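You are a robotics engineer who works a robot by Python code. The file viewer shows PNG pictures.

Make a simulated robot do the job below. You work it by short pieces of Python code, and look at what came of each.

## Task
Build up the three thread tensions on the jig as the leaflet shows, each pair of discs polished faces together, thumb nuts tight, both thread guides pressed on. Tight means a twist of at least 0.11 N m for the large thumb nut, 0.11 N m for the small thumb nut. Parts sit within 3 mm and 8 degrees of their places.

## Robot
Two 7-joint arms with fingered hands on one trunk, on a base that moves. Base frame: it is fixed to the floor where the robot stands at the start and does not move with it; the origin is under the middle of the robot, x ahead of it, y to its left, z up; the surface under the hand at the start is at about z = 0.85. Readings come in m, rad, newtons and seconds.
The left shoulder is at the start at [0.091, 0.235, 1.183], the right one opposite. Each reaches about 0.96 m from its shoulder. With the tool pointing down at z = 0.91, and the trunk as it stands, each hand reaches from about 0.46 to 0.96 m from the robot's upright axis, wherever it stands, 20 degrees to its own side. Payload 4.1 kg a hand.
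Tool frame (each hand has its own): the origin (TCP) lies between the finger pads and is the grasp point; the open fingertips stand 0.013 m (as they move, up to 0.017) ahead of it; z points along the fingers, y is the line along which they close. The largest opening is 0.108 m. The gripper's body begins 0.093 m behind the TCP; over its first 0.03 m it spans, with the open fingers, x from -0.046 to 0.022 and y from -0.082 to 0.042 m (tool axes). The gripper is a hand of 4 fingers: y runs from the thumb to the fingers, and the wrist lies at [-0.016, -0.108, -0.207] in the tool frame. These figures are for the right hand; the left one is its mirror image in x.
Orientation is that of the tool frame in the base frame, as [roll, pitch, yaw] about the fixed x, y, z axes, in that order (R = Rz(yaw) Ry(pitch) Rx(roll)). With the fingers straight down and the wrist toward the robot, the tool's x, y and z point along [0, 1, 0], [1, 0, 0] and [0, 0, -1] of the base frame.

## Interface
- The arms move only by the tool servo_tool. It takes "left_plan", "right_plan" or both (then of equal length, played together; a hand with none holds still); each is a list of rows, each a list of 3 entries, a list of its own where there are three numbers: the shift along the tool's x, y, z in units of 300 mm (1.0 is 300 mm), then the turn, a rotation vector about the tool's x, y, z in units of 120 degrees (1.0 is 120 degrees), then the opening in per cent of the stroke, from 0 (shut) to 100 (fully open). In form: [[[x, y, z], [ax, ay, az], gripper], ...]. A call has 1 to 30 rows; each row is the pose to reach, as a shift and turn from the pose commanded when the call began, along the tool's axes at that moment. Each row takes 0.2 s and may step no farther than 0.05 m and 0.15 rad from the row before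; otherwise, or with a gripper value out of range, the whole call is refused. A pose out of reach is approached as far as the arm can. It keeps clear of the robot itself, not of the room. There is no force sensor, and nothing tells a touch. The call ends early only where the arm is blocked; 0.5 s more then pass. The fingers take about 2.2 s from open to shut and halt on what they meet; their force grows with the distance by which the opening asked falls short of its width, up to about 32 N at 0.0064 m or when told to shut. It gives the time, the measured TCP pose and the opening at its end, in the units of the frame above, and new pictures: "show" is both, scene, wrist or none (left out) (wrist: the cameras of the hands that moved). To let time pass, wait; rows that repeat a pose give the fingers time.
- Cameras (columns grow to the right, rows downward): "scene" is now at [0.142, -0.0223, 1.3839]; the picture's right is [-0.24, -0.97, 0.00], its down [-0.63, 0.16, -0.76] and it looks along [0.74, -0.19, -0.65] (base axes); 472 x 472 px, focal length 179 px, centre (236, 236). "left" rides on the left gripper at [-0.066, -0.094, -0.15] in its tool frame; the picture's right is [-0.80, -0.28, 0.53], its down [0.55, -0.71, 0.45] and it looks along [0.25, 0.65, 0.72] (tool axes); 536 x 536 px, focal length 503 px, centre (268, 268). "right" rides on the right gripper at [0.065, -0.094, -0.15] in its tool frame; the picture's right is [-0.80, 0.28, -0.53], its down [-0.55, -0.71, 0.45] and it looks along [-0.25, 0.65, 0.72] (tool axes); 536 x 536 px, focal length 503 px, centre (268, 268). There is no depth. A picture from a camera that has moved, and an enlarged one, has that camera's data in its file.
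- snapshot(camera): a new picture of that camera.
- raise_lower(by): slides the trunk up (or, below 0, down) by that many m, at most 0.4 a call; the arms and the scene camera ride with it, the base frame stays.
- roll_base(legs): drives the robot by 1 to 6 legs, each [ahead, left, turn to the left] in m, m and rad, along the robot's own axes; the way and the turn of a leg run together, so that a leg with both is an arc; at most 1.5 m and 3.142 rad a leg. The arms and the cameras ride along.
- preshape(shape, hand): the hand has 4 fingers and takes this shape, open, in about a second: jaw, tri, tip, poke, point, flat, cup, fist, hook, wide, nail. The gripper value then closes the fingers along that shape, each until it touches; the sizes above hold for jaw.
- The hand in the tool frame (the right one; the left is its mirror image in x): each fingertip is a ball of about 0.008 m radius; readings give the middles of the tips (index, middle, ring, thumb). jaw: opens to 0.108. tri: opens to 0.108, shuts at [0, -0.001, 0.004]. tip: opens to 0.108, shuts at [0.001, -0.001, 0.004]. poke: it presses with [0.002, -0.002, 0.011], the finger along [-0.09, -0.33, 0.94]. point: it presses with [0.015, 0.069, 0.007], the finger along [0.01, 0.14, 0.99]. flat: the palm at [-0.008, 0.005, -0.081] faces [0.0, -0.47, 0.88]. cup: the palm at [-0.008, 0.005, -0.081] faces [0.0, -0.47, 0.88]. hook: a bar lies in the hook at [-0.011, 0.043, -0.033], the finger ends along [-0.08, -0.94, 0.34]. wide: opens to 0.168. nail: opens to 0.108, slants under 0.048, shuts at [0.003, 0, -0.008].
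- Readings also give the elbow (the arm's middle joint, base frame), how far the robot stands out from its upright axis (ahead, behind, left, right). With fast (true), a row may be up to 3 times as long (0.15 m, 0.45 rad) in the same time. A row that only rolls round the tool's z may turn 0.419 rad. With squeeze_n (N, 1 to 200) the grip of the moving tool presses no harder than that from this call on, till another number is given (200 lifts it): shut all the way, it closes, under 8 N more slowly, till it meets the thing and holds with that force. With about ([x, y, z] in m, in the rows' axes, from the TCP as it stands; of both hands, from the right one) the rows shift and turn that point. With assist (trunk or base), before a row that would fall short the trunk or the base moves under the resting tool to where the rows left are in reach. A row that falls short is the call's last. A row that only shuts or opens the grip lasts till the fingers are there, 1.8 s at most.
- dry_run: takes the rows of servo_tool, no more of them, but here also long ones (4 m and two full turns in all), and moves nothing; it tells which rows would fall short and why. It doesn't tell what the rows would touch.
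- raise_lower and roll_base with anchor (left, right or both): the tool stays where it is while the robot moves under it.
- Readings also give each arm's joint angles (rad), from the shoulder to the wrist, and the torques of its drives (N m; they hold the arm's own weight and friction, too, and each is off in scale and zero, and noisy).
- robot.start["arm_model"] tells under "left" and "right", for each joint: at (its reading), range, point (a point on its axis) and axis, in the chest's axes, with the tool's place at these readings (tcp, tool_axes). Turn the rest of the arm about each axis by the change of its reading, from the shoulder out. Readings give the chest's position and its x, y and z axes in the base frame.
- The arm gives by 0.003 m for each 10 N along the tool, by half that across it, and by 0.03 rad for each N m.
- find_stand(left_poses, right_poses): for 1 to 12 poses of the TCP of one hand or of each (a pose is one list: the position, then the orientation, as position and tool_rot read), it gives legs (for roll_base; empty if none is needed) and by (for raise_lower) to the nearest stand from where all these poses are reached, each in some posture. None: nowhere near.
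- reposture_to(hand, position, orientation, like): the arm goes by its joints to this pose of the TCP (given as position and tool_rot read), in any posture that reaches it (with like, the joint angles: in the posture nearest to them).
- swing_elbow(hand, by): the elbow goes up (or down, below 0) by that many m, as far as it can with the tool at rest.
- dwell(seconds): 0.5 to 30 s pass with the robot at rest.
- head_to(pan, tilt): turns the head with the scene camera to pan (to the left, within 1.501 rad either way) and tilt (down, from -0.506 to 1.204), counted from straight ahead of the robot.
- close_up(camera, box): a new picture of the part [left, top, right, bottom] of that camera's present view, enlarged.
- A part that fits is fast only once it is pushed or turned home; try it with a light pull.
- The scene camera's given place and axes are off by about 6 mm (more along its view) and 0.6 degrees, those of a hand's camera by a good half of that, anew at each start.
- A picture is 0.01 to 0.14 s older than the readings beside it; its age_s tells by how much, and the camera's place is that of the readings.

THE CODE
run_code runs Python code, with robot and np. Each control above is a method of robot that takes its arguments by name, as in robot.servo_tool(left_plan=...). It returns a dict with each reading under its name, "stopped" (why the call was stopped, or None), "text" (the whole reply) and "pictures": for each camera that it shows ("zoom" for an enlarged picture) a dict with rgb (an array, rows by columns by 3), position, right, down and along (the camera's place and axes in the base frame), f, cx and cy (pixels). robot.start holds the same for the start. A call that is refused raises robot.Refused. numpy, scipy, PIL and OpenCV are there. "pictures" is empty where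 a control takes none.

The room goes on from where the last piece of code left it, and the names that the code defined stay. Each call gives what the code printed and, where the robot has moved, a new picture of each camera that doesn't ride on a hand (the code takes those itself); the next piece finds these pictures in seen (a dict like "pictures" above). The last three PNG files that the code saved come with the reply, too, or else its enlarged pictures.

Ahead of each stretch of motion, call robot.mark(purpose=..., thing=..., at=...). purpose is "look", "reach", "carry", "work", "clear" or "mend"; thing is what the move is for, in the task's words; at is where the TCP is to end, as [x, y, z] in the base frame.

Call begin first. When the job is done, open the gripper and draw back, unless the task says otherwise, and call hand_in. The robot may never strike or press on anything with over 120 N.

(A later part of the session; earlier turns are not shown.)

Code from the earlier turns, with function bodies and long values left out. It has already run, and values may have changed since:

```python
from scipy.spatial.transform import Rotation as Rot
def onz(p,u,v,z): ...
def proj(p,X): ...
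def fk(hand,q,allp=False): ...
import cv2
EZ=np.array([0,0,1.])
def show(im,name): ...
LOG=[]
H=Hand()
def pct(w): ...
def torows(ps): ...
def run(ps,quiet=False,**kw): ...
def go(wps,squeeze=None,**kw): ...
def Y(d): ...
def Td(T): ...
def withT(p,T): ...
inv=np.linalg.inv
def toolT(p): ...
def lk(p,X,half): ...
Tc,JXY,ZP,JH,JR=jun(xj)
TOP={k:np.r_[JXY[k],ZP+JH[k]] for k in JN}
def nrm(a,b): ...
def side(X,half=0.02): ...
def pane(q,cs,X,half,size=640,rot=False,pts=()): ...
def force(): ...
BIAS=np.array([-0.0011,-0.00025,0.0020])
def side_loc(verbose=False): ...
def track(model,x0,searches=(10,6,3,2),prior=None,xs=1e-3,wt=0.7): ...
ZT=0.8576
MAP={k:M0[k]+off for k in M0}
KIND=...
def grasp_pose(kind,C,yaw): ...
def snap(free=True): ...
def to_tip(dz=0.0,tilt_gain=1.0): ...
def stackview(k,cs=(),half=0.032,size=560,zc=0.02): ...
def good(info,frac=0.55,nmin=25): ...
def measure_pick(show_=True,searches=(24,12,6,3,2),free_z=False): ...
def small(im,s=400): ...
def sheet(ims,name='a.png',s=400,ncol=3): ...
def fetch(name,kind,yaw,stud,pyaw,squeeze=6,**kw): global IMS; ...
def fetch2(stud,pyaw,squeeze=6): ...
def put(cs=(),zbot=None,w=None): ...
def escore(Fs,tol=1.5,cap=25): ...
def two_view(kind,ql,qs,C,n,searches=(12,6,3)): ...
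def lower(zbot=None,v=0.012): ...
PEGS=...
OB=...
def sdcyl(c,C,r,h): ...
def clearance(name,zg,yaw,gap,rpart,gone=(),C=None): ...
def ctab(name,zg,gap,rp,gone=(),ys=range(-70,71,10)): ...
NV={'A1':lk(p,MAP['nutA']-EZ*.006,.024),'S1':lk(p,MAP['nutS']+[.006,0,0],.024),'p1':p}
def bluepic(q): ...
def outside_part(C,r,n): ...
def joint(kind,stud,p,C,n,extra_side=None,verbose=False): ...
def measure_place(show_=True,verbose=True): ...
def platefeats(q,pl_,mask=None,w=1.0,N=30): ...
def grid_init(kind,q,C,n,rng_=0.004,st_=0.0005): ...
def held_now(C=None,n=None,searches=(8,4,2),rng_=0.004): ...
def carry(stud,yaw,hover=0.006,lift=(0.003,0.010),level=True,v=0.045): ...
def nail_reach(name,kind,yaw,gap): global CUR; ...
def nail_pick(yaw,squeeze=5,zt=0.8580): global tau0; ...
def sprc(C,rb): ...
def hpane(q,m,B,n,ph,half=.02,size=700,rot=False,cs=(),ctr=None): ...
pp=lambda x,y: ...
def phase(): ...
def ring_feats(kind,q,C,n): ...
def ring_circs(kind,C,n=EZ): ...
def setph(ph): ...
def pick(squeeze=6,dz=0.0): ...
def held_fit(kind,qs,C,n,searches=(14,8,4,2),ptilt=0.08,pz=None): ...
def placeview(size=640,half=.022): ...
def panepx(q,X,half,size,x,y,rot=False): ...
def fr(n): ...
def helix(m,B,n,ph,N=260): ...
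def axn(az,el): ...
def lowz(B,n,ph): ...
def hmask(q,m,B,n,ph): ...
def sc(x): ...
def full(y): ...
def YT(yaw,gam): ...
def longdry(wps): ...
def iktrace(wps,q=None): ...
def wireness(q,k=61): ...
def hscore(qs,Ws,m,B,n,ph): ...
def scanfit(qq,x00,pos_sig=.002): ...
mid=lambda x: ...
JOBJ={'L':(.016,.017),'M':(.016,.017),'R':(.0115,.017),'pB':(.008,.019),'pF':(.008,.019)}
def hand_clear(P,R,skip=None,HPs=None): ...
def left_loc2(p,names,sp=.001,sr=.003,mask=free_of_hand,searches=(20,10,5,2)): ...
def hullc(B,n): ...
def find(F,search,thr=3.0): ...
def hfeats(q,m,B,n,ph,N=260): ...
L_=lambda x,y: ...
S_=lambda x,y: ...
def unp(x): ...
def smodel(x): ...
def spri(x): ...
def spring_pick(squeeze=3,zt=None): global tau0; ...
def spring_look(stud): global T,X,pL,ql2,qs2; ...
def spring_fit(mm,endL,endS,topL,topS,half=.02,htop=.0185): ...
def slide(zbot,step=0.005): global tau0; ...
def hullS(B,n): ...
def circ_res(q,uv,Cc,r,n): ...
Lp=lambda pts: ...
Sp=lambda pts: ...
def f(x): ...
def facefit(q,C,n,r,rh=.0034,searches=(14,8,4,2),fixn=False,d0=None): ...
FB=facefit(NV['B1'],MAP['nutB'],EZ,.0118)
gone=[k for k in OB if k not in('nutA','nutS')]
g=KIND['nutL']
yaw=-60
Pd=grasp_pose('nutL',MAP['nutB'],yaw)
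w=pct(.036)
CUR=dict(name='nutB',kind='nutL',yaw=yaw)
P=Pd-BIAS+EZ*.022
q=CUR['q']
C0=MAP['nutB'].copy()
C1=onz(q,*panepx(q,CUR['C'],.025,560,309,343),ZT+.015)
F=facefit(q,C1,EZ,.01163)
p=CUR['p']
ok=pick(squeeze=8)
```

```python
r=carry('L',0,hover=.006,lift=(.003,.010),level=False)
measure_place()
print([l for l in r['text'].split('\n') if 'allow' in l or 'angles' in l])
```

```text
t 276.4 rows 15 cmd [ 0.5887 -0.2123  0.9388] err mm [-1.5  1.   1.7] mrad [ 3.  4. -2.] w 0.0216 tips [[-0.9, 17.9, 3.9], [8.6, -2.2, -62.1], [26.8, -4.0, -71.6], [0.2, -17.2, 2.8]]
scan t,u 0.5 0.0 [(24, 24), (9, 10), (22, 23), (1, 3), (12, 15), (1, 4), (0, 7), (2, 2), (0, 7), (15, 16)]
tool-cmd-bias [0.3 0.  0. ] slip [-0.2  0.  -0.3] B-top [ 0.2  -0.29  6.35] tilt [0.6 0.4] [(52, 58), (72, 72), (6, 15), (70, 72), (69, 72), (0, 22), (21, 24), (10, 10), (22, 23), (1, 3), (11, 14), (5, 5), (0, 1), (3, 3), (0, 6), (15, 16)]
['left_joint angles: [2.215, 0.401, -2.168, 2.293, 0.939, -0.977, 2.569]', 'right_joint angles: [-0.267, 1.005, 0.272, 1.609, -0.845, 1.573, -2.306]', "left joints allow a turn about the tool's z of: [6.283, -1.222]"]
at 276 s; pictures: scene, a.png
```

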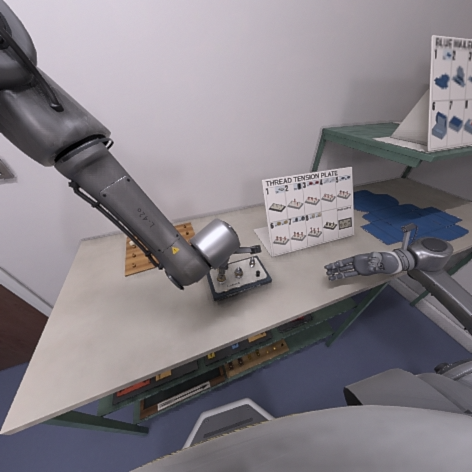

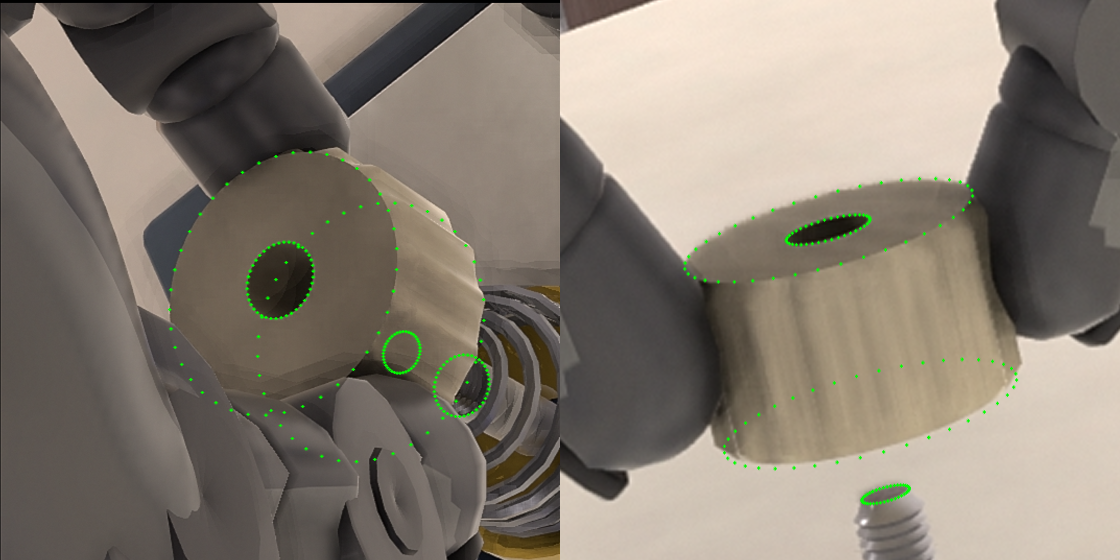

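```python
NH=.0142
for k in('nutL','nutS'): KIND[k]['bot']=-NH; KIND[k]['rings'][2]=(-NH+.0002,)+KIND[k]['rings'][2][1:]
CUR['B']=CUR['C']-CUR['n']*NH
def nutlook(show_=True,name='a.png',left=True):
    kind,k=CUR['kind'],CUR['stud']; TS=side_loc(); C=CUR['C']; qs=withT(side(C-EZ*.01,0.027),TS)
    ax=np.r_[JXY[k],0]
    s,z=max((escore(ring_feats(kind,qs,ax+EZ*z,EZ)[:2]),z) for z in np.arange(C[2]-.008,C[2]+.005,.00025))
    d=ax+EZ*z-qs['position']; d[2]=0; d/=np.linalg.norm(d)
    x,info=track(lambda x:ring_feats(kind,qs,x[:3],nrm(*x[3:5]))[:2],np.r_[JXY[k],z,0,0],(10,5,3,2),prior=lambda y:np.r_[(y[:3]-ax)@d/.00005,y[3:]/.1],xs=np.r_[[1e-3]*3,.05,.05])
    C=x[:3]; n=nrm(*x[3:5]); CUR.update(C=C,n=n,qs=qs)
    print('nut bottom below stud top %.2f mm; side offset %.2f; tilt'%((TOP[k][2]-C[2]+NH)*1000,np.cross(d,C-ax)[2]*1000),np.degrees(x[3:5]).round(1),info)
    ims=[pane(qs,ring_circs(kind,C,n)[:2],np.r_[JXY[k],TOP[k][2]-.003],0.025,600,rot=True)]
    if left: p=snap(); ql=lk(p,C,.024); CUR['ql']=ql; ims.append(pane(ql,[],C,.024,600))
    CUR['img']=np.hstack(ims)
    if show_: show(CUR['img'],name)
    return TOP[k][2]-C[2]+NH
P,R=to_tip(0.0); tau0=np.array(H.last['left_joint torques']); z0=H.P[2]
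r=run([(P+EZ*dz,R,0) for dz in (.004,.0015,-.0005,-.002,-.003)]); print(force())
CUR['C']=CUR['C']+EZ*(H.P[2]-z0); nutlook()
```

```text
t 277.9 rows 5 cmd [ 0.5884 -0.2121  0.9287] err mm [-1.2  1.7  3.2] mrad [ 2.  1. -3.] w 0.0217 tips [[-0.9, 17.9, 3.9], [8.6, -2.2, -62.1], [26.8, -4.0, -71.6], [0.2, -17.2, 2.8]]
[ 2.  -0.8 -2. ]
nut bottom below stud top 2.26 mm; side offset -0.48; tilt [-0.2  0.2] [(62, 72), (72, 72)]
at 278 s; pictures: scene, a.png
```

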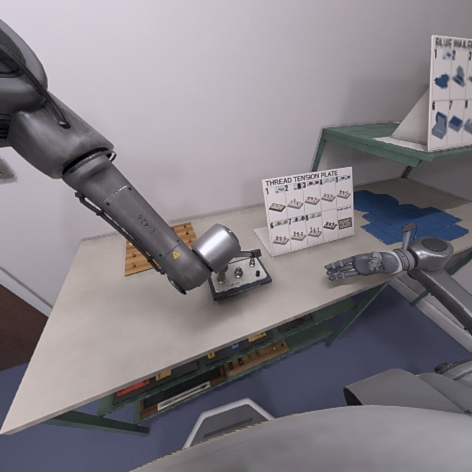

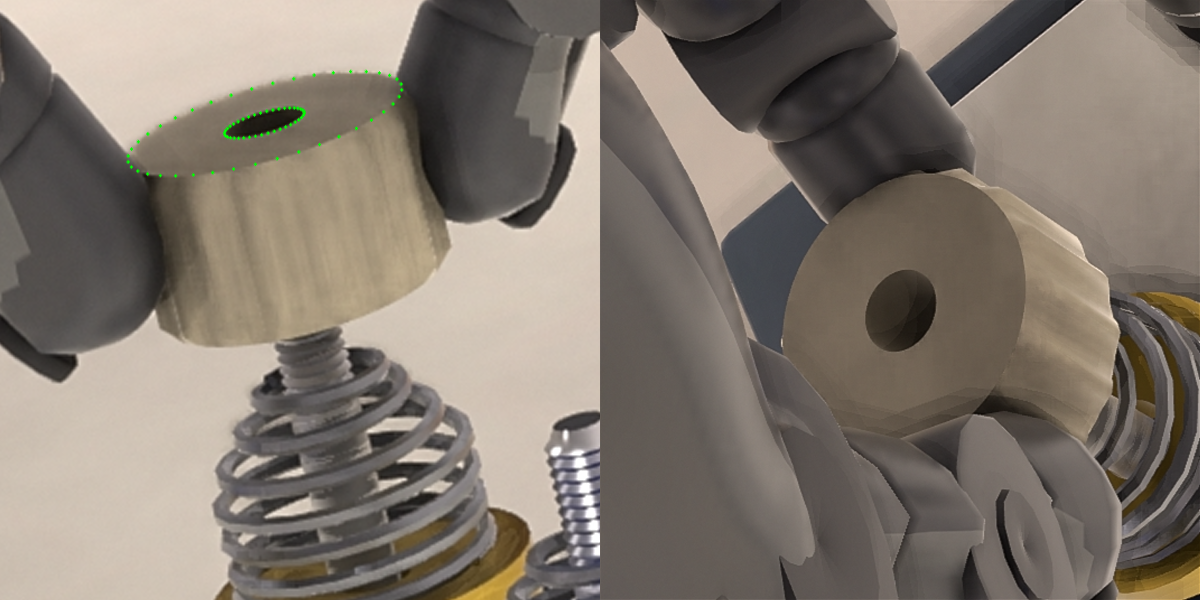

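```python
r=run([(H.P-EZ*dz,H.R,0) for dz in (.001,.002,.0025)]); print(force())
CUR['C']=CUR['C']-EZ*.001; nutlook()
```

```text
t 279.0 rows 3 cmd [ 0.5884 -0.2121  0.9262] err mm [-0.7  0.7  2. ] mrad [ 2.  1. -3.] w 0.0212 tips [[-0.5, 17.1, 4.1], [8.6, -2.2, -62.1], [26.8, -4.0, -71.6], [0.1, -18.6, 3.1]]
[ 0.  -0.7 -2.6]
nut bottom below stud top 4.94 mm; side offset 0.07; tilt [0.2 0.3] [(65, 71), (72, 72)]
at 279 s; pictures: scene, a.png
```

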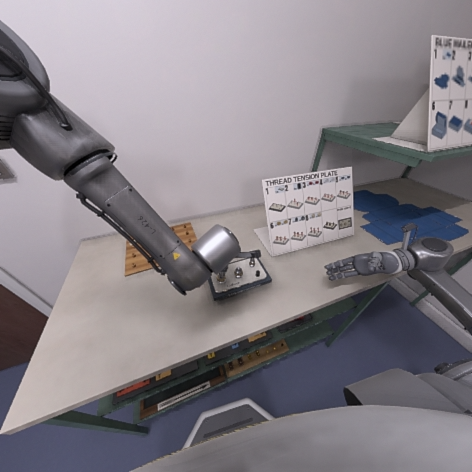

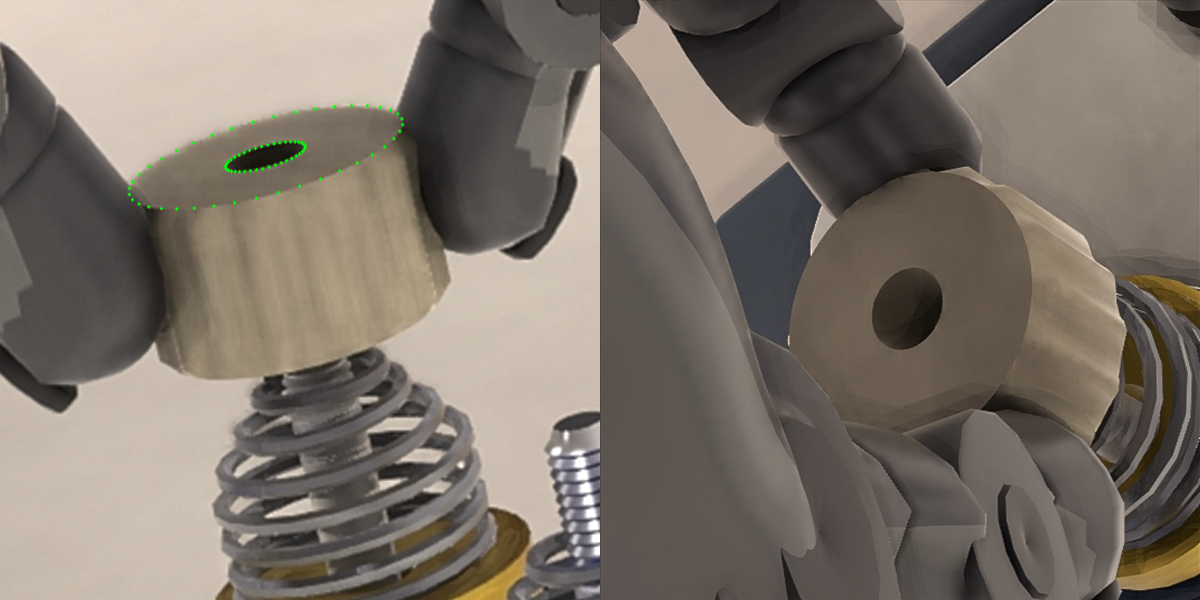

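```python
r=run([(H.P-EZ*dz,H.R,0) for dz in (.0012,.0024,.003)]); print(force())
CUR['C']=CUR['C']-EZ*.001; nutlook()
```

```text
t 280.1 rows 3 cmd [ 0.5884 -0.2121  0.9232] err mm [-0.6  0.4  2.9] mrad [-0. -1. -3.] w 0.0214 tips [[-0.5, 17.1, 4.1], [8.6, -2.2, -62.1], [26.8, -4.0, -71.6], [-0.1, -18.0, 3.5]]
[ 1.  -0.7  2.9]
nut bottom below stud top 4.98 mm; side offset 0.08; tilt [0.  0.2] [(64, 71), (72, 72)]
at 280 s; pictures: scene, a.png
```

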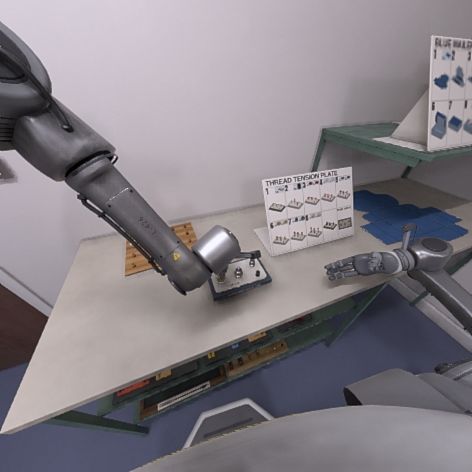

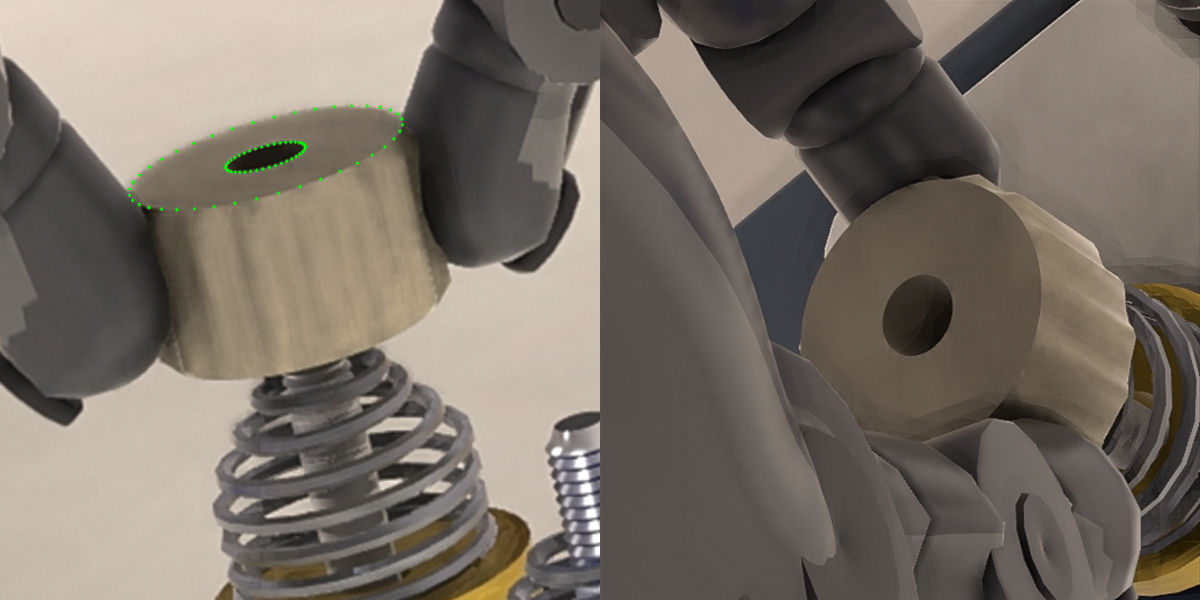

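```python
def prof(total,step,ramp=2.0):
    L=abs(total)/step; ramp=min(ramp,np.sqrt(2*L)); N=max(2,int(np.ceil(L+ramp)))
    t=np.linspace(0,N,N*50+1); vv=np.clip(np.minimum(t,N-t)/min(ramp,N/2),0,1); S=np.cumsum(vv); S=(S-S[0])/(S[-1]-S[0])
    return S[50::50]
def yawnow(): return np.degrees(np.arctan2(H.R[1,1],H.R[0,1]))
def turnrows(ddeg,step,dz,g,AX,P0=None,R0=None):
    P0=H.P if P0 is None else P0; R0=H.R if R0 is None else R0; out=[]
    for s in prof(np.radians(ddeg),step):
        Q=Rot.from_euler('z',np.radians(ddeg)*s).as_matrix(); out.append((AX+Q@(P0-AX)+EZ*dz*s,Q@R0,g))
    return out
AX=np.r_[JXY['L'],0]-BIAS-np.array([.0003,0,0]); AX[2]=0; print(AX,H.P)
robot.mark(purpose='work',thing='large thumb nut',at=(H.P+BIAS).round(4).tolist())
ps=turnrows(-180,.25,-.0003,0,AX)
try: r=run(ps)
except robot.Refused as e: print('refused',e); r=None
if r: print(force(),r['left_joint angles'],r['left_joint torques'],[l for l in r['text'].split('\n') if 'allow' in l]); nutlook()
```

```text
[ 0.58882293 -0.21205505  0.        ] [ 0.58836522 -0.21211042  0.92315821]
t 283.6 rows 15 cmd [ 0.5893 -0.212   0.9229] err mm [1.8 1.7 4.1] mrad [-8.  2.  1.] w 0.0217 tips [[-0.5, 17.1, 4.1], [8.7, -2.9, -64.1], [26.8, -4.0, -71.6], [-0.1, -18.0, 3.5]]
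[ 1.2  2.9 -7.4] [1.911, 0.33, -2.169, 1.288, -0.307, 1.349, 0.689] [22.74, 3.86, 4.81, -3.09, 0.64, 0.11, 0.24] ["left joints allow a turn about the tool's z of: [5.934, -4.189]"]
nut bottom below stud top 5.42 mm; side offset 0.07; tilt [-0.1 -0. ] [(68, 71), (72, 72)]
at 284 s; pictures: scene, a.png
```

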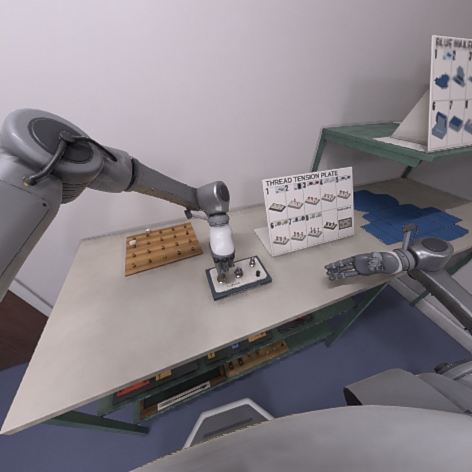

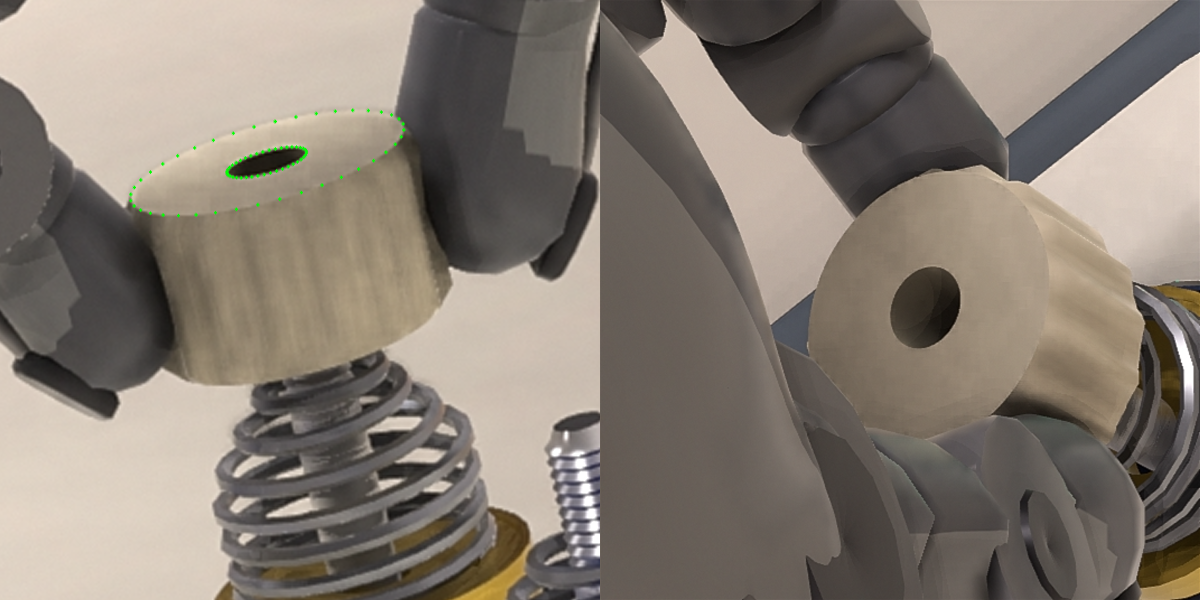

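```python
def intool():
    kind=CUR['kind']; p=snap(False); T=toolT(p); C=CUR['C']; q=lk(p,C,.026); C1=grid_init(kind,q,C,EZ,.004)
    C2,n,info=held_fit(kind,[q],C1,EZ,(6,3,2)); Ct=(inv(T)@np.r_[C2,1])[:3]
    print('nut in tool',(Ct*1000).round(1),'seen-true',((C2-np.r_[JXY[CUR['stud']],C[2]])*1000).round(1),'tool-cmd',((T[:3,3]-H.P)*1000).round(1),info[:2]); return Ct
intool()
def dryturn(d,step=10):
    ps=[(H.P,Rot.from_euler('z',np.radians(a)).as_matrix()@H.R,0) for a in np.arange(1,abs(d)//step+1)*step*np.sign(d)]
    return robot.dry_run(left_plan=torows(ps))['text'].split('left fingertips')[0]
print(dryturn(-180)); print(dryturn(290))
iktrace([(H.P,Y(a)) for a in (-200,-220,-240,-260,-280,-300)])
```

```text
nut in tool [-0.5  0.3 -3.3] seen-true [ 2.   2.  -1.2] tool-cmd [1.  1.1 3.2] [(52, 56), (72, 72)]
every row is in reach

every row is in reach

   [ 2.93 -0.04 -0.71  1.81 -0.01  0.79  1.92] 0.1 elbow [ 0.99 -0.14  1.21] wrist [ 0.69 -0.26  1.13]
   [ 2.94 -0.22 -0.58  1.63 -0.17  1.07  1.78] 0.0 elbow [ 0.98 -0.19  1.16] wrist [ 0.66 -0.29  1.13]
   [ 2.94 -0.37 -0.43  1.53 -0.32  1.32  1.62] 14.8 elbow [ 0.97 -0.22  1.12] wrist [ 0.65 -0.31  1.13]
   [ 2.94 -0.37 -0.43  1.53 -0.32  1.47  1.34] 44.8 elbow [ 0.97 -0.22  1.12] wrist [ 0.65 -0.31  1.13]
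   [ 2.94 -0.37 -0.4   1.53 -0.39  1.61  1.08] 73.2 elbow [ 0.97 -0.22  1.12] wrist [ 0.64 -0.3   1.13]
   [ 2.94 -0.37 -0.36  1.55 -0.5   1.74  0.81] 97.5 elbow [ 0.97 -0.22  1.12] wrist [ 0.64 -0.28  1.14]
at 284 s; pictures: scene, 800_zoom.png
```

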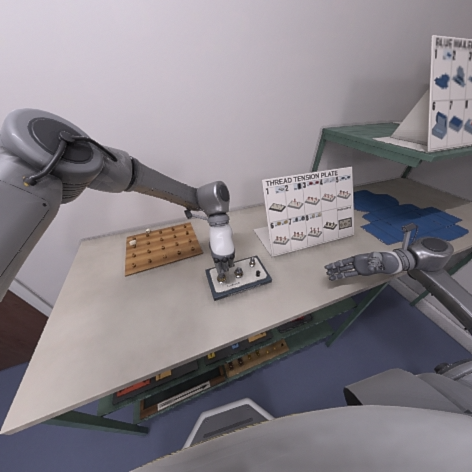

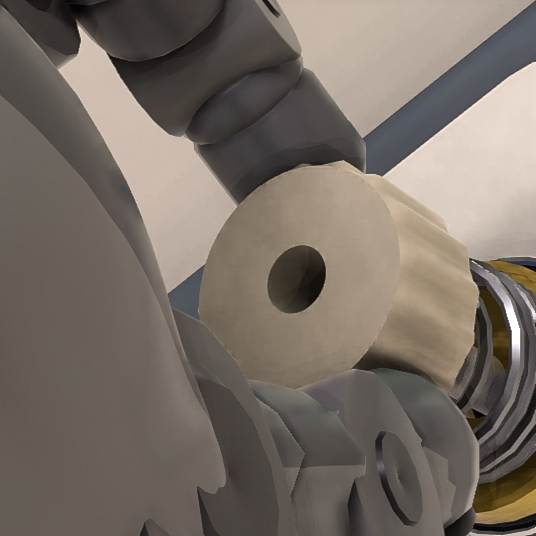

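```python
C0=np.array(H.last['chest position']) if 'chest position' in H.last else np.array([0.0936,-0.1552,1.1668])
print(C0,fk('left',np.array(H.last['left_joint angles']),True)[0]+C0,H.P)
print('cw'); iktrace([(H.P,Y(a)) for a in range(-200,-341,-20)])
print('ccw'); iktrace([(H.P,Y(a)) for a in list(range(-140,-1,40))+list(range(0,101,20))])
```

```text
[ 0.0936 -0.1533  1.1689] [ 0.58573743 -0.21033605  0.93136226] [ 0.58928064 -0.21199968  0.92285821]
cw
   [ 1.92  0.22 -2.17  1.18 -0.43  1.5   0.45] 0.1 elbow [ 0.54 -0.01  1.29] wrist [ 0.69 -0.26  1.13]
   [ 1.96  0.16 -2.16  1.17 -0.57  1.57  0.21] 0.1 elbow [ 0.53 -0.03  1.3 ] wrist [ 0.66 -0.29  1.13]
   [ 2.01  0.13 -2.15  1.2  -0.73  1.58 -0.02] 0.1 elbow [ 0.52 -0.05  1.31] wrist [ 0.63 -0.31  1.13]
   [ 2.06  0.11 -2.12  1.29 -0.9   1.53 -0.22] 0.0 elbow [ 0.51 -0.06  1.33] wrist [ 0.59 -0.32  1.13]
   [ 2.11  0.12 -2.1   1.41 -1.07  1.44 -0.4 ] 0.1 elbow [ 0.5  -0.07  1.34] wrist [ 0.55 -0.32  1.13]
   [ 2.16  0.15 -2.08  1.54 -1.25  1.32 -0.55] 0.1 elbow [ 0.5  -0.06  1.36] wrist [ 0.52 -0.3   1.13]
   [ 2.2   0.19 -2.06  1.68 -1.44  1.18 -0.69] 0.1 elbow [ 0.49 -0.05  1.38] wrist [ 0.5  -0.27  1.13]
   [ 2.22  0.24 -2.06  1.8  -1.65  1.04 -0.81] 0.1 elbow [ 0.49 -0.04  1.4 ] wrist [ 0.48 -0.23  1.13]
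ccw
   [ 1.9   0.49 -2.2   1.52 -0.13  0.91  1.12] 0.0 elbow [0.55 0.09 1.31] wrist [ 0.68 -0.15  1.13]
   [ 1.94  0.63 -2.24  1.85  0.02  0.31  1.51] 0.0 elbow [0.53 0.14 1.34] wrist [ 0.62 -0.11  1.13]
   [ 2.    0.64 -2.27  2.13  0.22 -0.34  1.91] 0.0 elbow [0.52 0.14 1.36] wrist [ 0.55 -0.11  1.13]
   [ 2.09  0.49 -2.22  2.27  0.62 -0.86  2.35] 0.0 elbow [0.52 0.07 1.38] wrist [ 0.49 -0.16  1.13]
   [ 2.14  0.39 -2.16  2.26  0.9  -1.02  2.56] 0.1 elbow [0.51 0.03 1.39] wrist [ 0.48 -0.2   1.13]
   [ 2.17  0.3  -2.08  2.2   1.22 -1.13  2.73] 0.1 elbow [ 0.5  -0.01  1.39] wrist [ 0.48 -0.23  1.13]
   [ 2.17  0.23 -2.01  2.09  1.53 -1.23  2.86] 0.1 elbow [ 0.5  -0.04  1.38] wrist [ 0.5  -0.27  1.13]
   [ 2.22  0.15 -2.01  1.94  1.84 -1.25  2.97] 0.0 elbow [ 0.48 -0.07  1.38] wrist [ 0.52 -0.3   1.13]
   [ 2.33  0.01 -2.13  1.75  2.26 -1.18  2.97] 0.2 elbow [ 0.44 -0.12  1.39] wrist [ 0.55 -0.32  1.13]
   [ 2.37 -0.1  -2.24  1.55  2.63 -1.23  2.97] 0.0 elbow [ 0.43 -0.16  1.38] wrist [ 0.59 -0.32  1.13]
at 284 s; pictures: none, as the robot has not moved
```

```python
YW=-180
r=run(turnrows(-160,.25,0,0,AX)); YW-=160
print(force(),r['left_joint angles'],r['left_joint torques'],[l for l in r['text'].split('\n') if 'allow' in l]); nutlook(); intool()
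print(dryturn(360,step=15))
```

```text
t 286.9 rows 14 cmd [ 0.5884 -0.2123  0.9229] err mm [ 0.5 -0.1  4.3] mrad [3. 2. 0.] w 0.0212 tips [[-1.3, 17.1, 4.4], [8.7, -2.9, -64.1], [26.8, -4.0, -71.6], [-0.1, -18.0, 3.5]]
[ 2.  -3.4 -4. ] [2.196, 0.264, -2.012, 1.82, -1.679, 1.11, -0.812] [17.33, 6.32, 2.96, -2.77, -0.01, 0.49, 0.38] ["left joints allow a turn about the tool's z of: [3.142, -6.283]"]
nut bottom below stud top 5.88 mm; side offset -0.02; tilt [-0.   0.4] [(61, 63), (72, 72)]
nut in tool [-0.1  0.5 -3.2] seen-true [ 1.  -0.7 -0.4] tool-cmd [ 0.1 -0.8  3.7] [(51, 57), (72, 72)]
every row is in reach
at 287 s; pictures: scene, a.png
```

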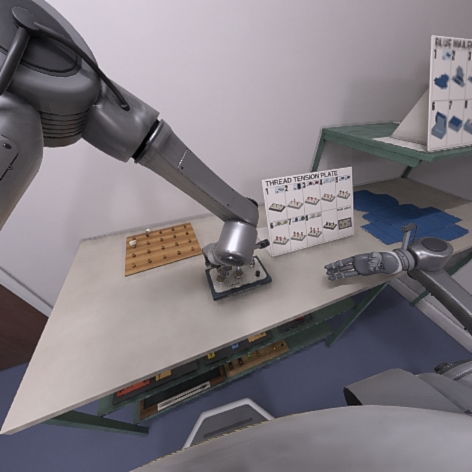

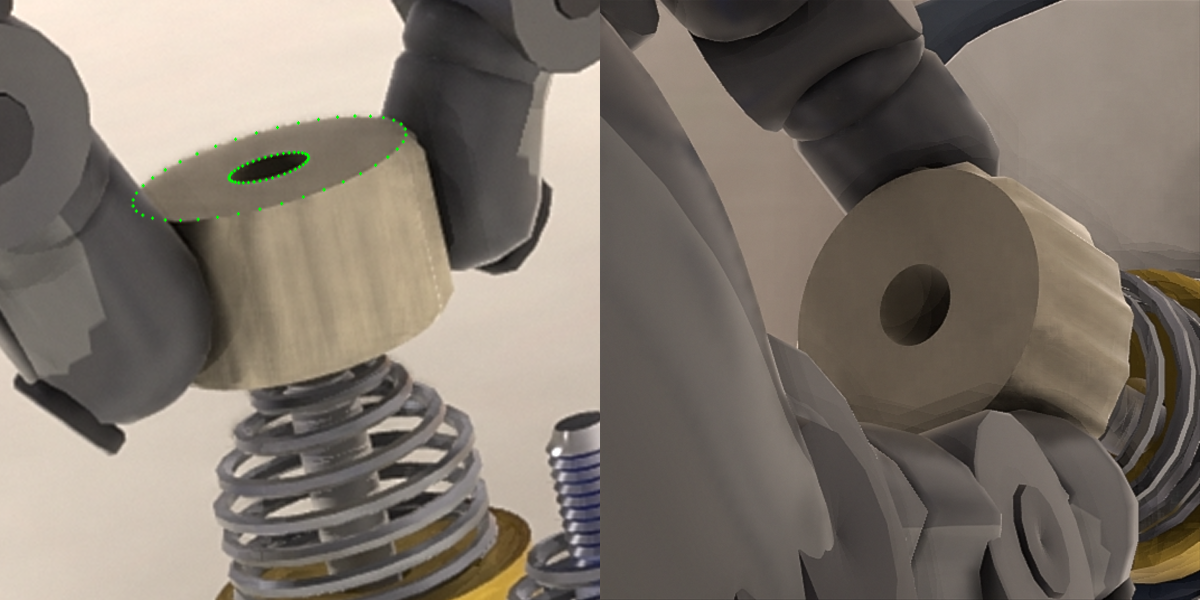

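```python
def regrip(ddeg,dz,w,squeeze,step=.36):
    ps=[(H.P,H.R,pct(w))]+turnrows(ddeg,step,dz,pct(w),AX); ps.append((ps[-1][0],ps[-1][1],0))
    return run(ps,squeeze_n=squeeze)
robot.mark(purpose='work',thing='large thumb nut',at=(H.P+BIAS).round(4).tolist())
r=regrip(360,.0008,.036,8); YW+=360; print(r['left_joint angles'],r['left_joint torques'])
d=nutlook(); intool()
```

```text
t 294.0 rows 22 cmd [ 0.5884 -0.2123  0.9237] err mm [-0.5  2.4  1. ] mrad [2. 1. 0.] w 0.0205 tips [[-0.1, 16.3, 4.0], [8.8, -3.9, -56.0], [27.3, -8.0, -64.2], [0.3, -17.8, 2.8]]
[2.142, 0.326, -2.035, 2.22, 1.222, -1.21, 2.719] [18.49, 5.46, 4.7, -1.17, -0.84, -0.33, 0.41]
nut bottom below stud top 5.89 mm; side offset 0.04; tilt [-0.1  0.3] [(61, 68), (72, 72)]
nut in tool [-0.2 -0.1 -4. ] seen-true [ 0.2  1.9 -1.5] tool-cmd [-0.1  2.1  1. ] [(52, 59), (70, 72)]
at 294 s; pictures: scene, a.png
```

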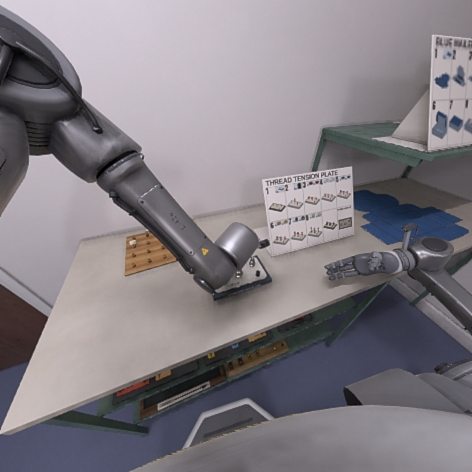

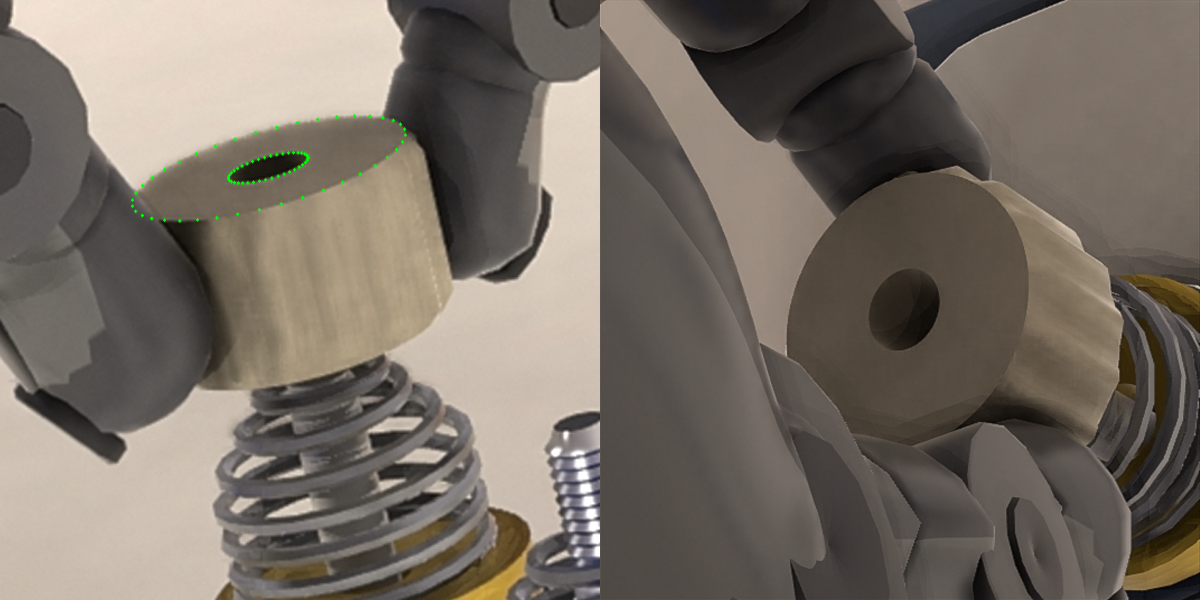

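```python
def stroke(ddeg=-360,step=.25,pitch=.001):
    global YW
    r=run(turnrows(ddeg,step,pitch*ddeg/360,0,AX)); YW+=ddeg
    print('yaw',YW,r['left_joint angles'],r['left_joint torques']); CUR['C']=CUR['C']+EZ*pitch*ddeg/360
    return r
r=stroke(); d=nutlook(); intool()
```

```text
t 300.1 rows 28 cmd [ 0.5884 -0.2123  0.9227] err mm [0.1 0.3 2.3] mrad [2. 1. 0.] w 0.0209 tips [[-0.1, 16.3, 4.0], [9.7, -2.9, -63.4], [27.2, -4.8, -70.4], [0.3, -17.8, 2.8]]
yaw -340 [2.197, 0.264, -2.014, 1.822, -1.682, 1.108, -0.806] [18.42, 6.43, 3.23, -2.18, -0.05, 0.69, 0.5]
nut bottom below stud top 6.91 mm; side offset -0.02; tilt [0.  0.4] [(59, 63), (72, 72)]
nut in tool [-0.1  0.2 -3.7] seen-true [ 0.3 -0.1 -1.1] tool-cmd [-0.3 -0.   1.7] [(53, 58), (72, 72)]
at 300 s; pictures: scene, a.png
```

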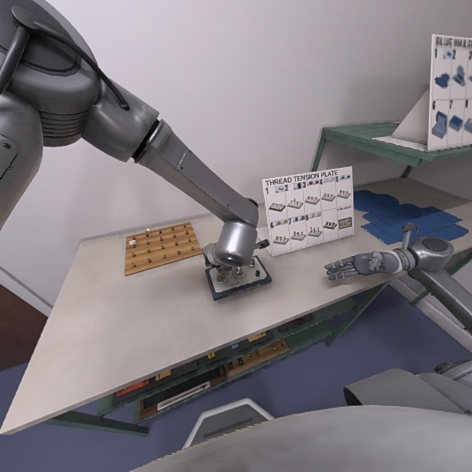

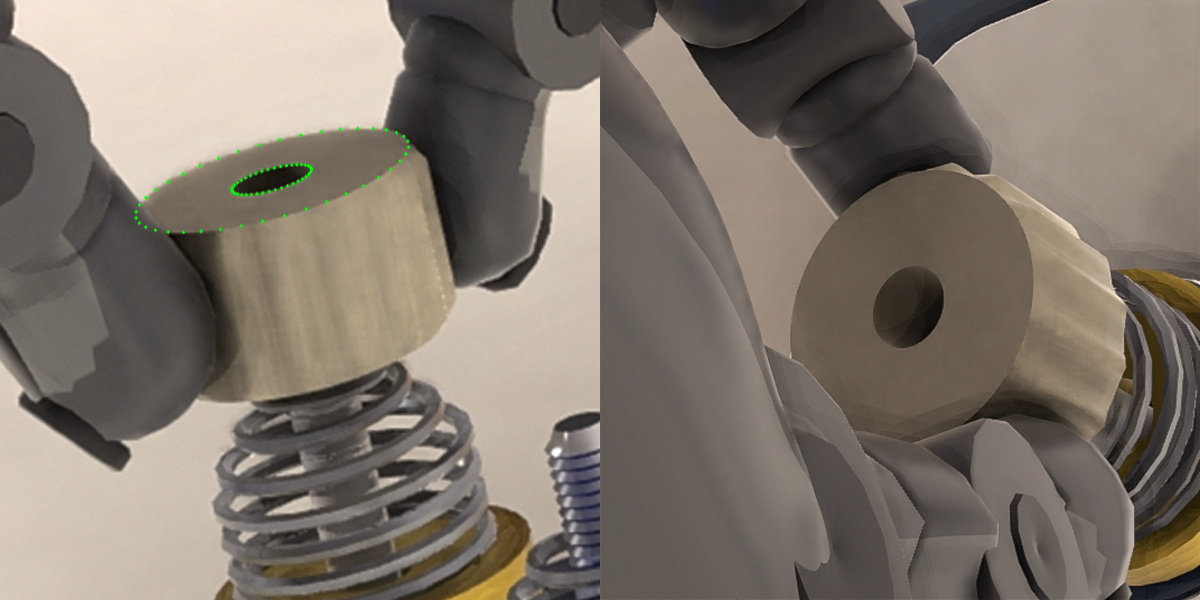

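```python
d0=d
for i in range(2):
    r=regrip(360,0,.036,8); YW+=360
    if r['stopped']: break
    r=stroke(); d=nutlook(); intool()
    if r['stopped'] or d-d0<.00085: break
    d0=d
```

```text
t 307.4 rows 22 cmd [ 0.5884 -0.2123  0.9227] err mm [0.5 0.2 2.1] mrad [-5. -4.  1.] w 0.0205 tips [[-0.1, 16.3, 4.0], [8.7, -3.7, -56.7], [27.0, -7.6, -66.7], [0.3, -17.8, 2.8]]
t 313.5 rows 28 cmd [ 0.5884 -0.2123  0.9217] err mm [-0.1  1.8  2.5] mrad [-1. -1. -3.] w 0.0199 tips [[-0.5, 15.7, 5.0], [8.4, -1.8, -63.9], [28.7, -4.1, -70.7], [1.5, -17.5, 2.1]]
yaw -340 [2.173, 0.272, -1.993, 1.824, -1.705, 1.134, -0.806] [18.64, 6.37, 5.49, -2.17, 0.23, 0.26, 0.28]
nut bottom below stud top 7.87 mm; side offset 0.01; tilt [-0.1  0.5] [(61, 64), (72, 72)]
nut in tool [ 0.  -0.5 -3.7] seen-true [ 0.1  0.7 -0.6] tool-cmd [0.3 0.9 2.2] [(56, 60), (72, 72)]
t 320.6 rows 22 cmd [ 0.5884 -0.2123  0.9217] err mm [-0.6  1.6  2.4] mrad [ 0. -1.  4.] w 0.0198 tips [[0.3, 16.5, 3.4], [8.7, -3.9, -55.7], [27.0, -7.4, -64.1], [-0.6, -18.5, 2.9]]
t 326.7 rows 28 cmd [ 0.5884 -0.2123  0.9207] err mm [-0.   1.4  2. ] mrad [ 1.  2. -3.] w 0.0185 tips [[-0.1, 16.5, 5.3], [9.3, -2.9, -63.5], [27.5, -3.4, -70.9], [-0.6, -18.5, 2.9]]
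yaw -340 [2.187, 0.267, -2.005, 1.822, -1.689, 1.117, -0.812] [19.18, 6.03, 4.76, -1.67, 0.1, 0.02, 0.41]
nut bottom below stud top 8.87 mm; side offset -0.03; tilt [0.1 0.5] [(60, 62), (72, 72)]
nut in tool [ 0.2 -0.1 -3.2] seen-true [ 0.9  1.1 -1.2] tool-cmd [0.7 0.9 2. ] [(51, 58), (72, 72)]
at 327 s; pictures: scene, a.png
```

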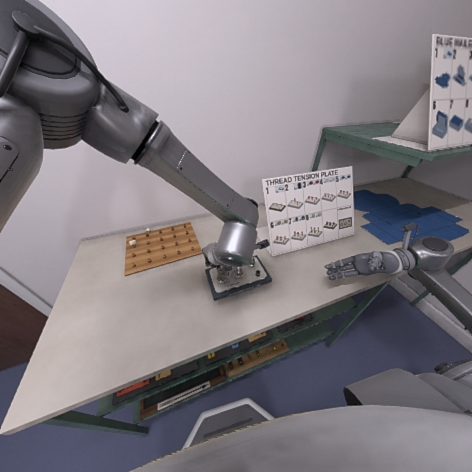

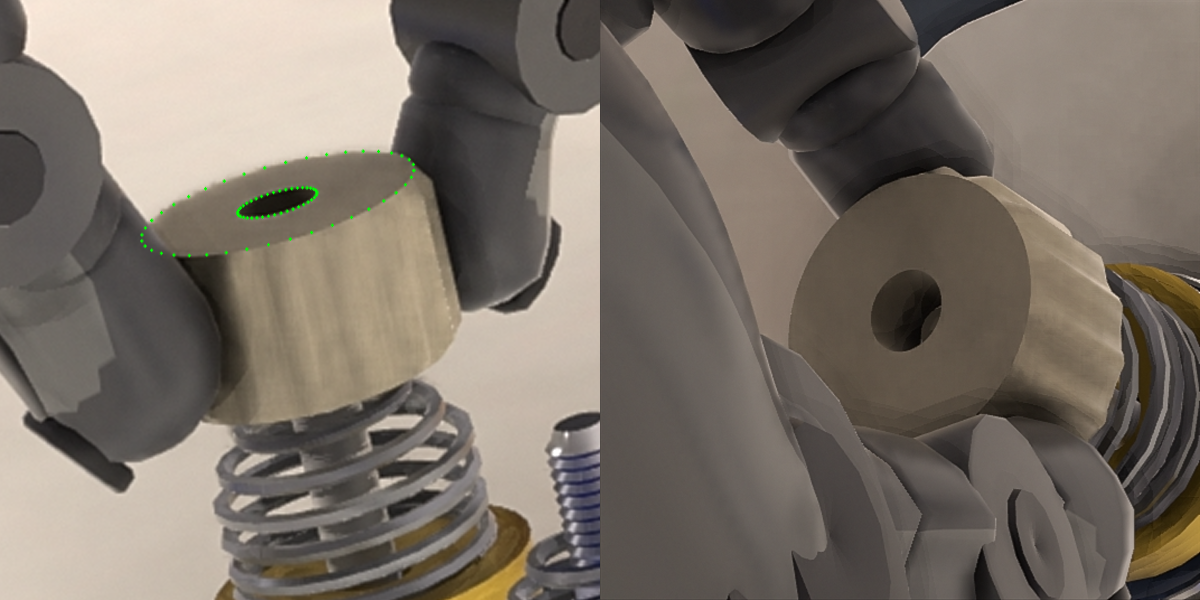

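```python
r=regrip(360,0,.036,8); YW+=360
nutlook(False); im0=CUR['img']
r=stroke(-180); d=nutlook(); intool(); show(np.vstack([im0,CUR['img']]),'a.png')
```

```text
t 334.0 rows 22 cmd [ 0.5884 -0.2123  0.9207] err mm [0.3 1.5 1.8] mrad [ 1. -4. -0.] w 0.0201 tips [[-0.1, 16.5, 5.3], [9.3, -3.1, -56.7], [26.9, -6.8, -65.9], [0.6, -17.8, 3.6]]
nut bottom below stud top 8.90 mm; side offset 0.05; tilt [0.  0.5] [(61, 64), (70, 72)]
t 337.5 rows 15 cmd [ 0.5892 -0.2118  0.9202] err mm [-0.1  0.1  2.4] mrad [-4.  0.  5.] w 0.0186 tips [[-0.1, 16.5, 5.3], [9.2, -2.0, -62.8], [27.1, -5.0, -70.7], [0.6, -17.6, 3.0]]
yaw -160 [1.892, 0.422, -2.173, 1.407, -0.215, 1.138, 0.913] [23.74, 4.69, 3.91, -3.15, 0.43, 0.68, 0.27]
nut bottom below stud top 9.13 mm; side offset 0.02; tilt [-0.1  0.1] [(68, 71), (72, 72)]
nut in tool [-0.6 -0.6 -3.4] seen-true [ 1.6  1.5 -0.6] tool-cmd [-0.   0.2  2.7] [(53, 55), (72, 72)]
at 338 s; pictures: scene, a.png
```

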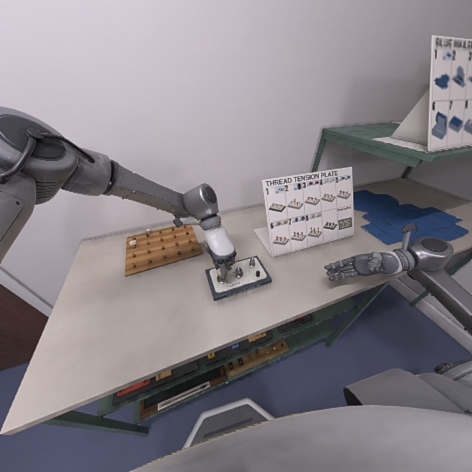

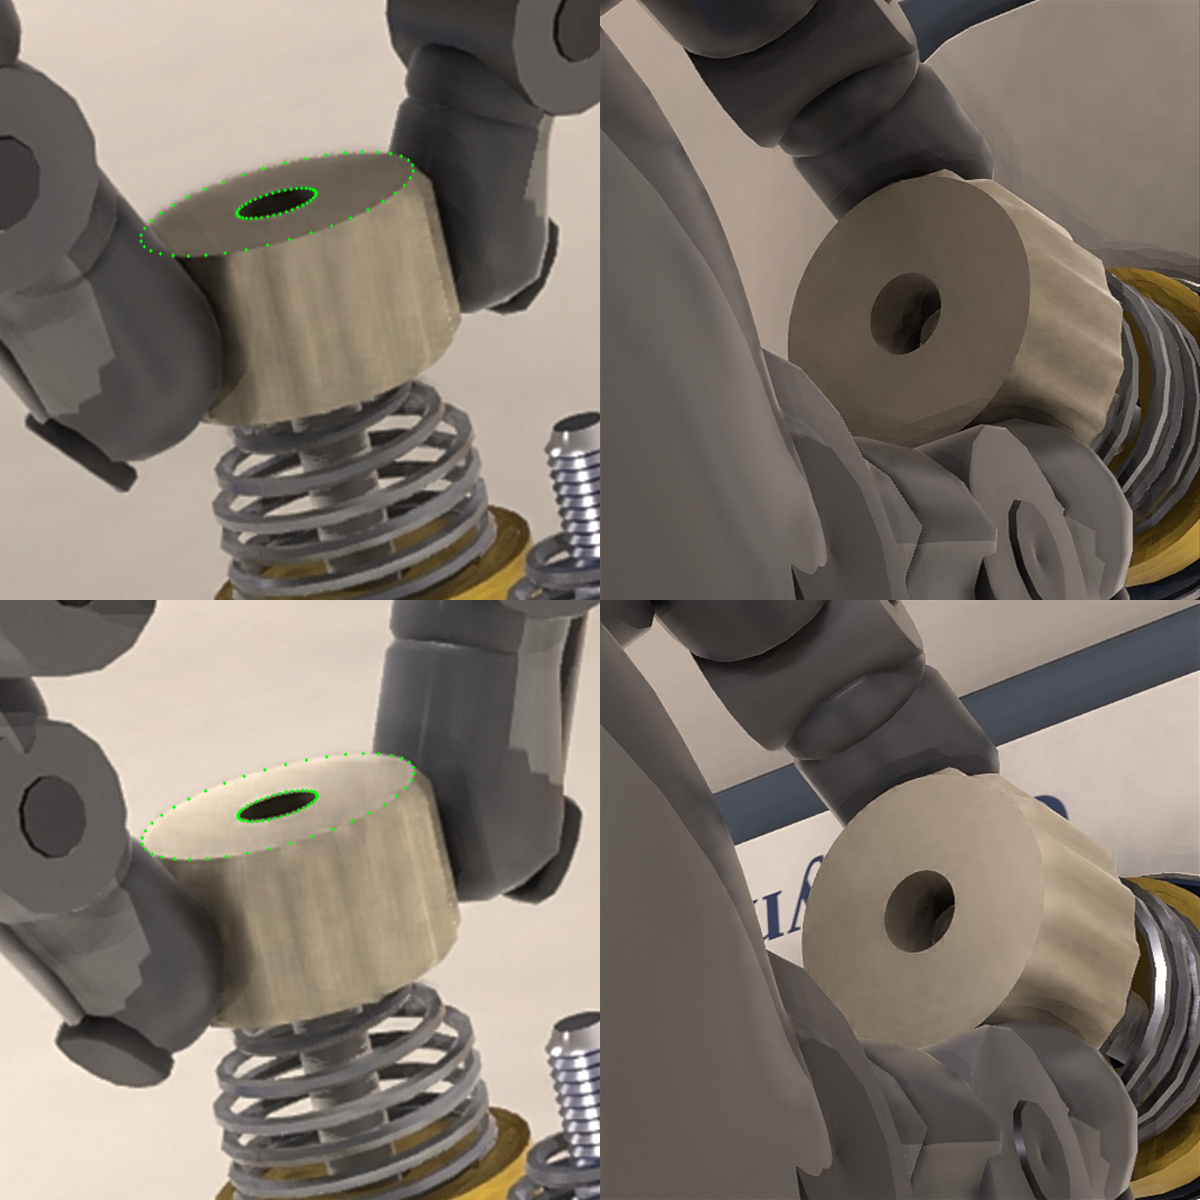

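```python
for l in LOG[-16:]: print(round(l[0],1),np.round(l[7],2)[-3:],l[8])
def unwrap(q,C,r=.0121,z0=-.002,z1=-.012,half=55):
    v=q['position']-C; a0=np.degrees(np.arctan2(v[1],v[0])); a0=round(a0/20)*20
    A=np.radians(np.arange(a0-half,a0+half,.25)); Z=np.linspace(z0,z1,40)
    Xs=np.array([[C+[r*np.cos(a),r*np.sin(a),z] for a in A] for z in Z]); U=proj(q,Xs.reshape(-1,3)).reshape(len(Z),len(A),2).astype(np.float32)
    return np.degrees(A),cv2.remap(q['rgb'],U[...,0],U[...,1],cv2.INTER_CUBIC)
def kn(q,C,r=.0121):
    A,im=unwrap(q,C,r); g=np.log(im.astype(float).mean((0,2))+5); g-=np.polyval(np.polyfit(A-A.mean(),g,4),A-A.mean()); w=np.hanning(len(A))
    return A,g,im,{N:(round(abs((g*w*np.exp(1j*N*np.radians(A))).sum()),2),round(np.degrees(np.angle((g*w*np.exp(1j*N*np.radians(A))).sum()))/N,1)) for N in range(12,27)}
A,g_,im,sp=kn(CUR['qs'],CUR['C']); print(sp)
A2,g2,im2,sp2=kn(NV['B1'],FB[0]); print(sp2)
show(np.vstack([cv2.resize(im,None,fx=3,fy=4),cv2.resize(im2,None,fx=3,fy=4)]),'a.png')
```

```text
271.4 [0.14 0.48 1.84] [27.21, 5.26, 4.33, -6.12, 0.56, 0.07, 0.32]
272.9 [0.14 0.48 1.84] [28.64, 4.72, 4.51, -6.32, 0.49, 0.07, 0.31]
276.4 [ 0.94 -0.98  2.57] [18.01, 5.73, 3.11, -1.5, -0.73, -0.51, 0.4]
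277.9 [ 0.92 -1.06  2.55] [18.34, 5.49, 3.99, -0.84, -0.66, -0.49, 0.38]
279.0 [ 0.91 -1.06  2.55] [19.16, 6.32, 3.73, -2.14, -0.78, -0.8, 0.28]
280.1 [ 0.91 -1.06  2.56] [16.83, 4.64, 2.08, -0.5, -0.39, -0.17, 0.29]
283.6 [-0.31  1.35  0.69] [22.74, 3.86, 4.81, -3.09, 0.64, 0.11, 0.24]
286.9 [-1.68  1.11 -0.81] [17.33, 6.32, 2.96, -2.77, -0.01, 0.49, 0.38]
294.0 [ 1.22 -1.21  2.72] [18.49, 5.46, 4.7, -1.17, -0.84, -0.33, 0.41]
300.1 [-1.68  1.11 -0.81] [18.42, 6.43, 3.23, -2.18, -0.05, 0.69, 0.5]
307.4 [ 1.22 -1.16  2.74] [18.15, 5.45, 4.51, -0.1, -0.71, -0.09, 0.37]
313.5 [-1.7   1.13 -0.81] [18.64, 6.37, 5.49, -2.17, 0.23, 0.26, 0.28]
320.6 [ 1.22 -1.17  2.74] [17.64, 5.59, 4.73, -0.7, -0.82, -0.15, 0.38]
326.7 [-1.69  1.12 -0.81] [19.18, 6.03, 4.76, -1.67, 0.1, 0.02, 0.41]
334.0 [ 1.22 -1.2   2.73] [18.14, 5.02, 4.99, 0.21, -0.74, -0.05, 0.36]
337.5 [-0.22  1.14  0.91] [23.74, 4.69, 3.91, -3.15, 0.43, 0.68, 0.27]
{12: (np.float64(7.18), np.float64(0.4)), 13: (np.float64(8.2), np.float64(-8.9)), 14: (np.float64(8.4), np.float64(9.4)), 15: (np.float64(7.61), np.float64(1.6)), 16: (np.float64(6.15), np.float64(-5.1)), 17: (np.float64(4.47), np.float64(10.2)), 18: (np.float64(2.94), np.float64(3.8)), 19: (np.float64(1.73), np.float64(-1.9)), 20: (np.float64(0.89), np.float64(-7.3)), 21: (np.float64(0.41), np.float64(3.6)), 22: (np.float64(0.4), np.float64(-4.1)), 23: (np.float64(0.51), np.float64(6.0)), 24: (np.float64(0.5), np.float64(0.4)), 25: (np.float64(0.46), np.float64(-5.6)), 26: (np.float64(0.67), np.float64(2.6))}
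{12: (np.float64(2.0), np.float64(-2.1)), 13: (np.float64(5.01), np.float64(13.7)), 14: (np.float64(7.86), np.float64(1.3)), 15: (np.float64(9.88), np.float64(-9.5)), 16: (np.float64(10.64), np.float64(3.6)), 17: (np.float64(10.07), np.float64(-6.0)), 18: (np.float64(8.47), np.float64(5.4)), 19: (np.float64(6.36), np.float64(-3.4)), 20: (np.float64(4.29), np.float64(6.7)), 21: (np.float64(2.61), np.float64(-1.5)), 22: (np.float64(1.47), np.float64(7.4)), 23: (np.float64(0.74), np.float64(-0.4)), 24: (np.float64(0.19), np.float64(6.6)), 25: (np.float64(0.5), np.float64(-5.6)), 26: (np.float64(1.27), np.float64(2.0))}
at 338 s; pictures: a.png
```

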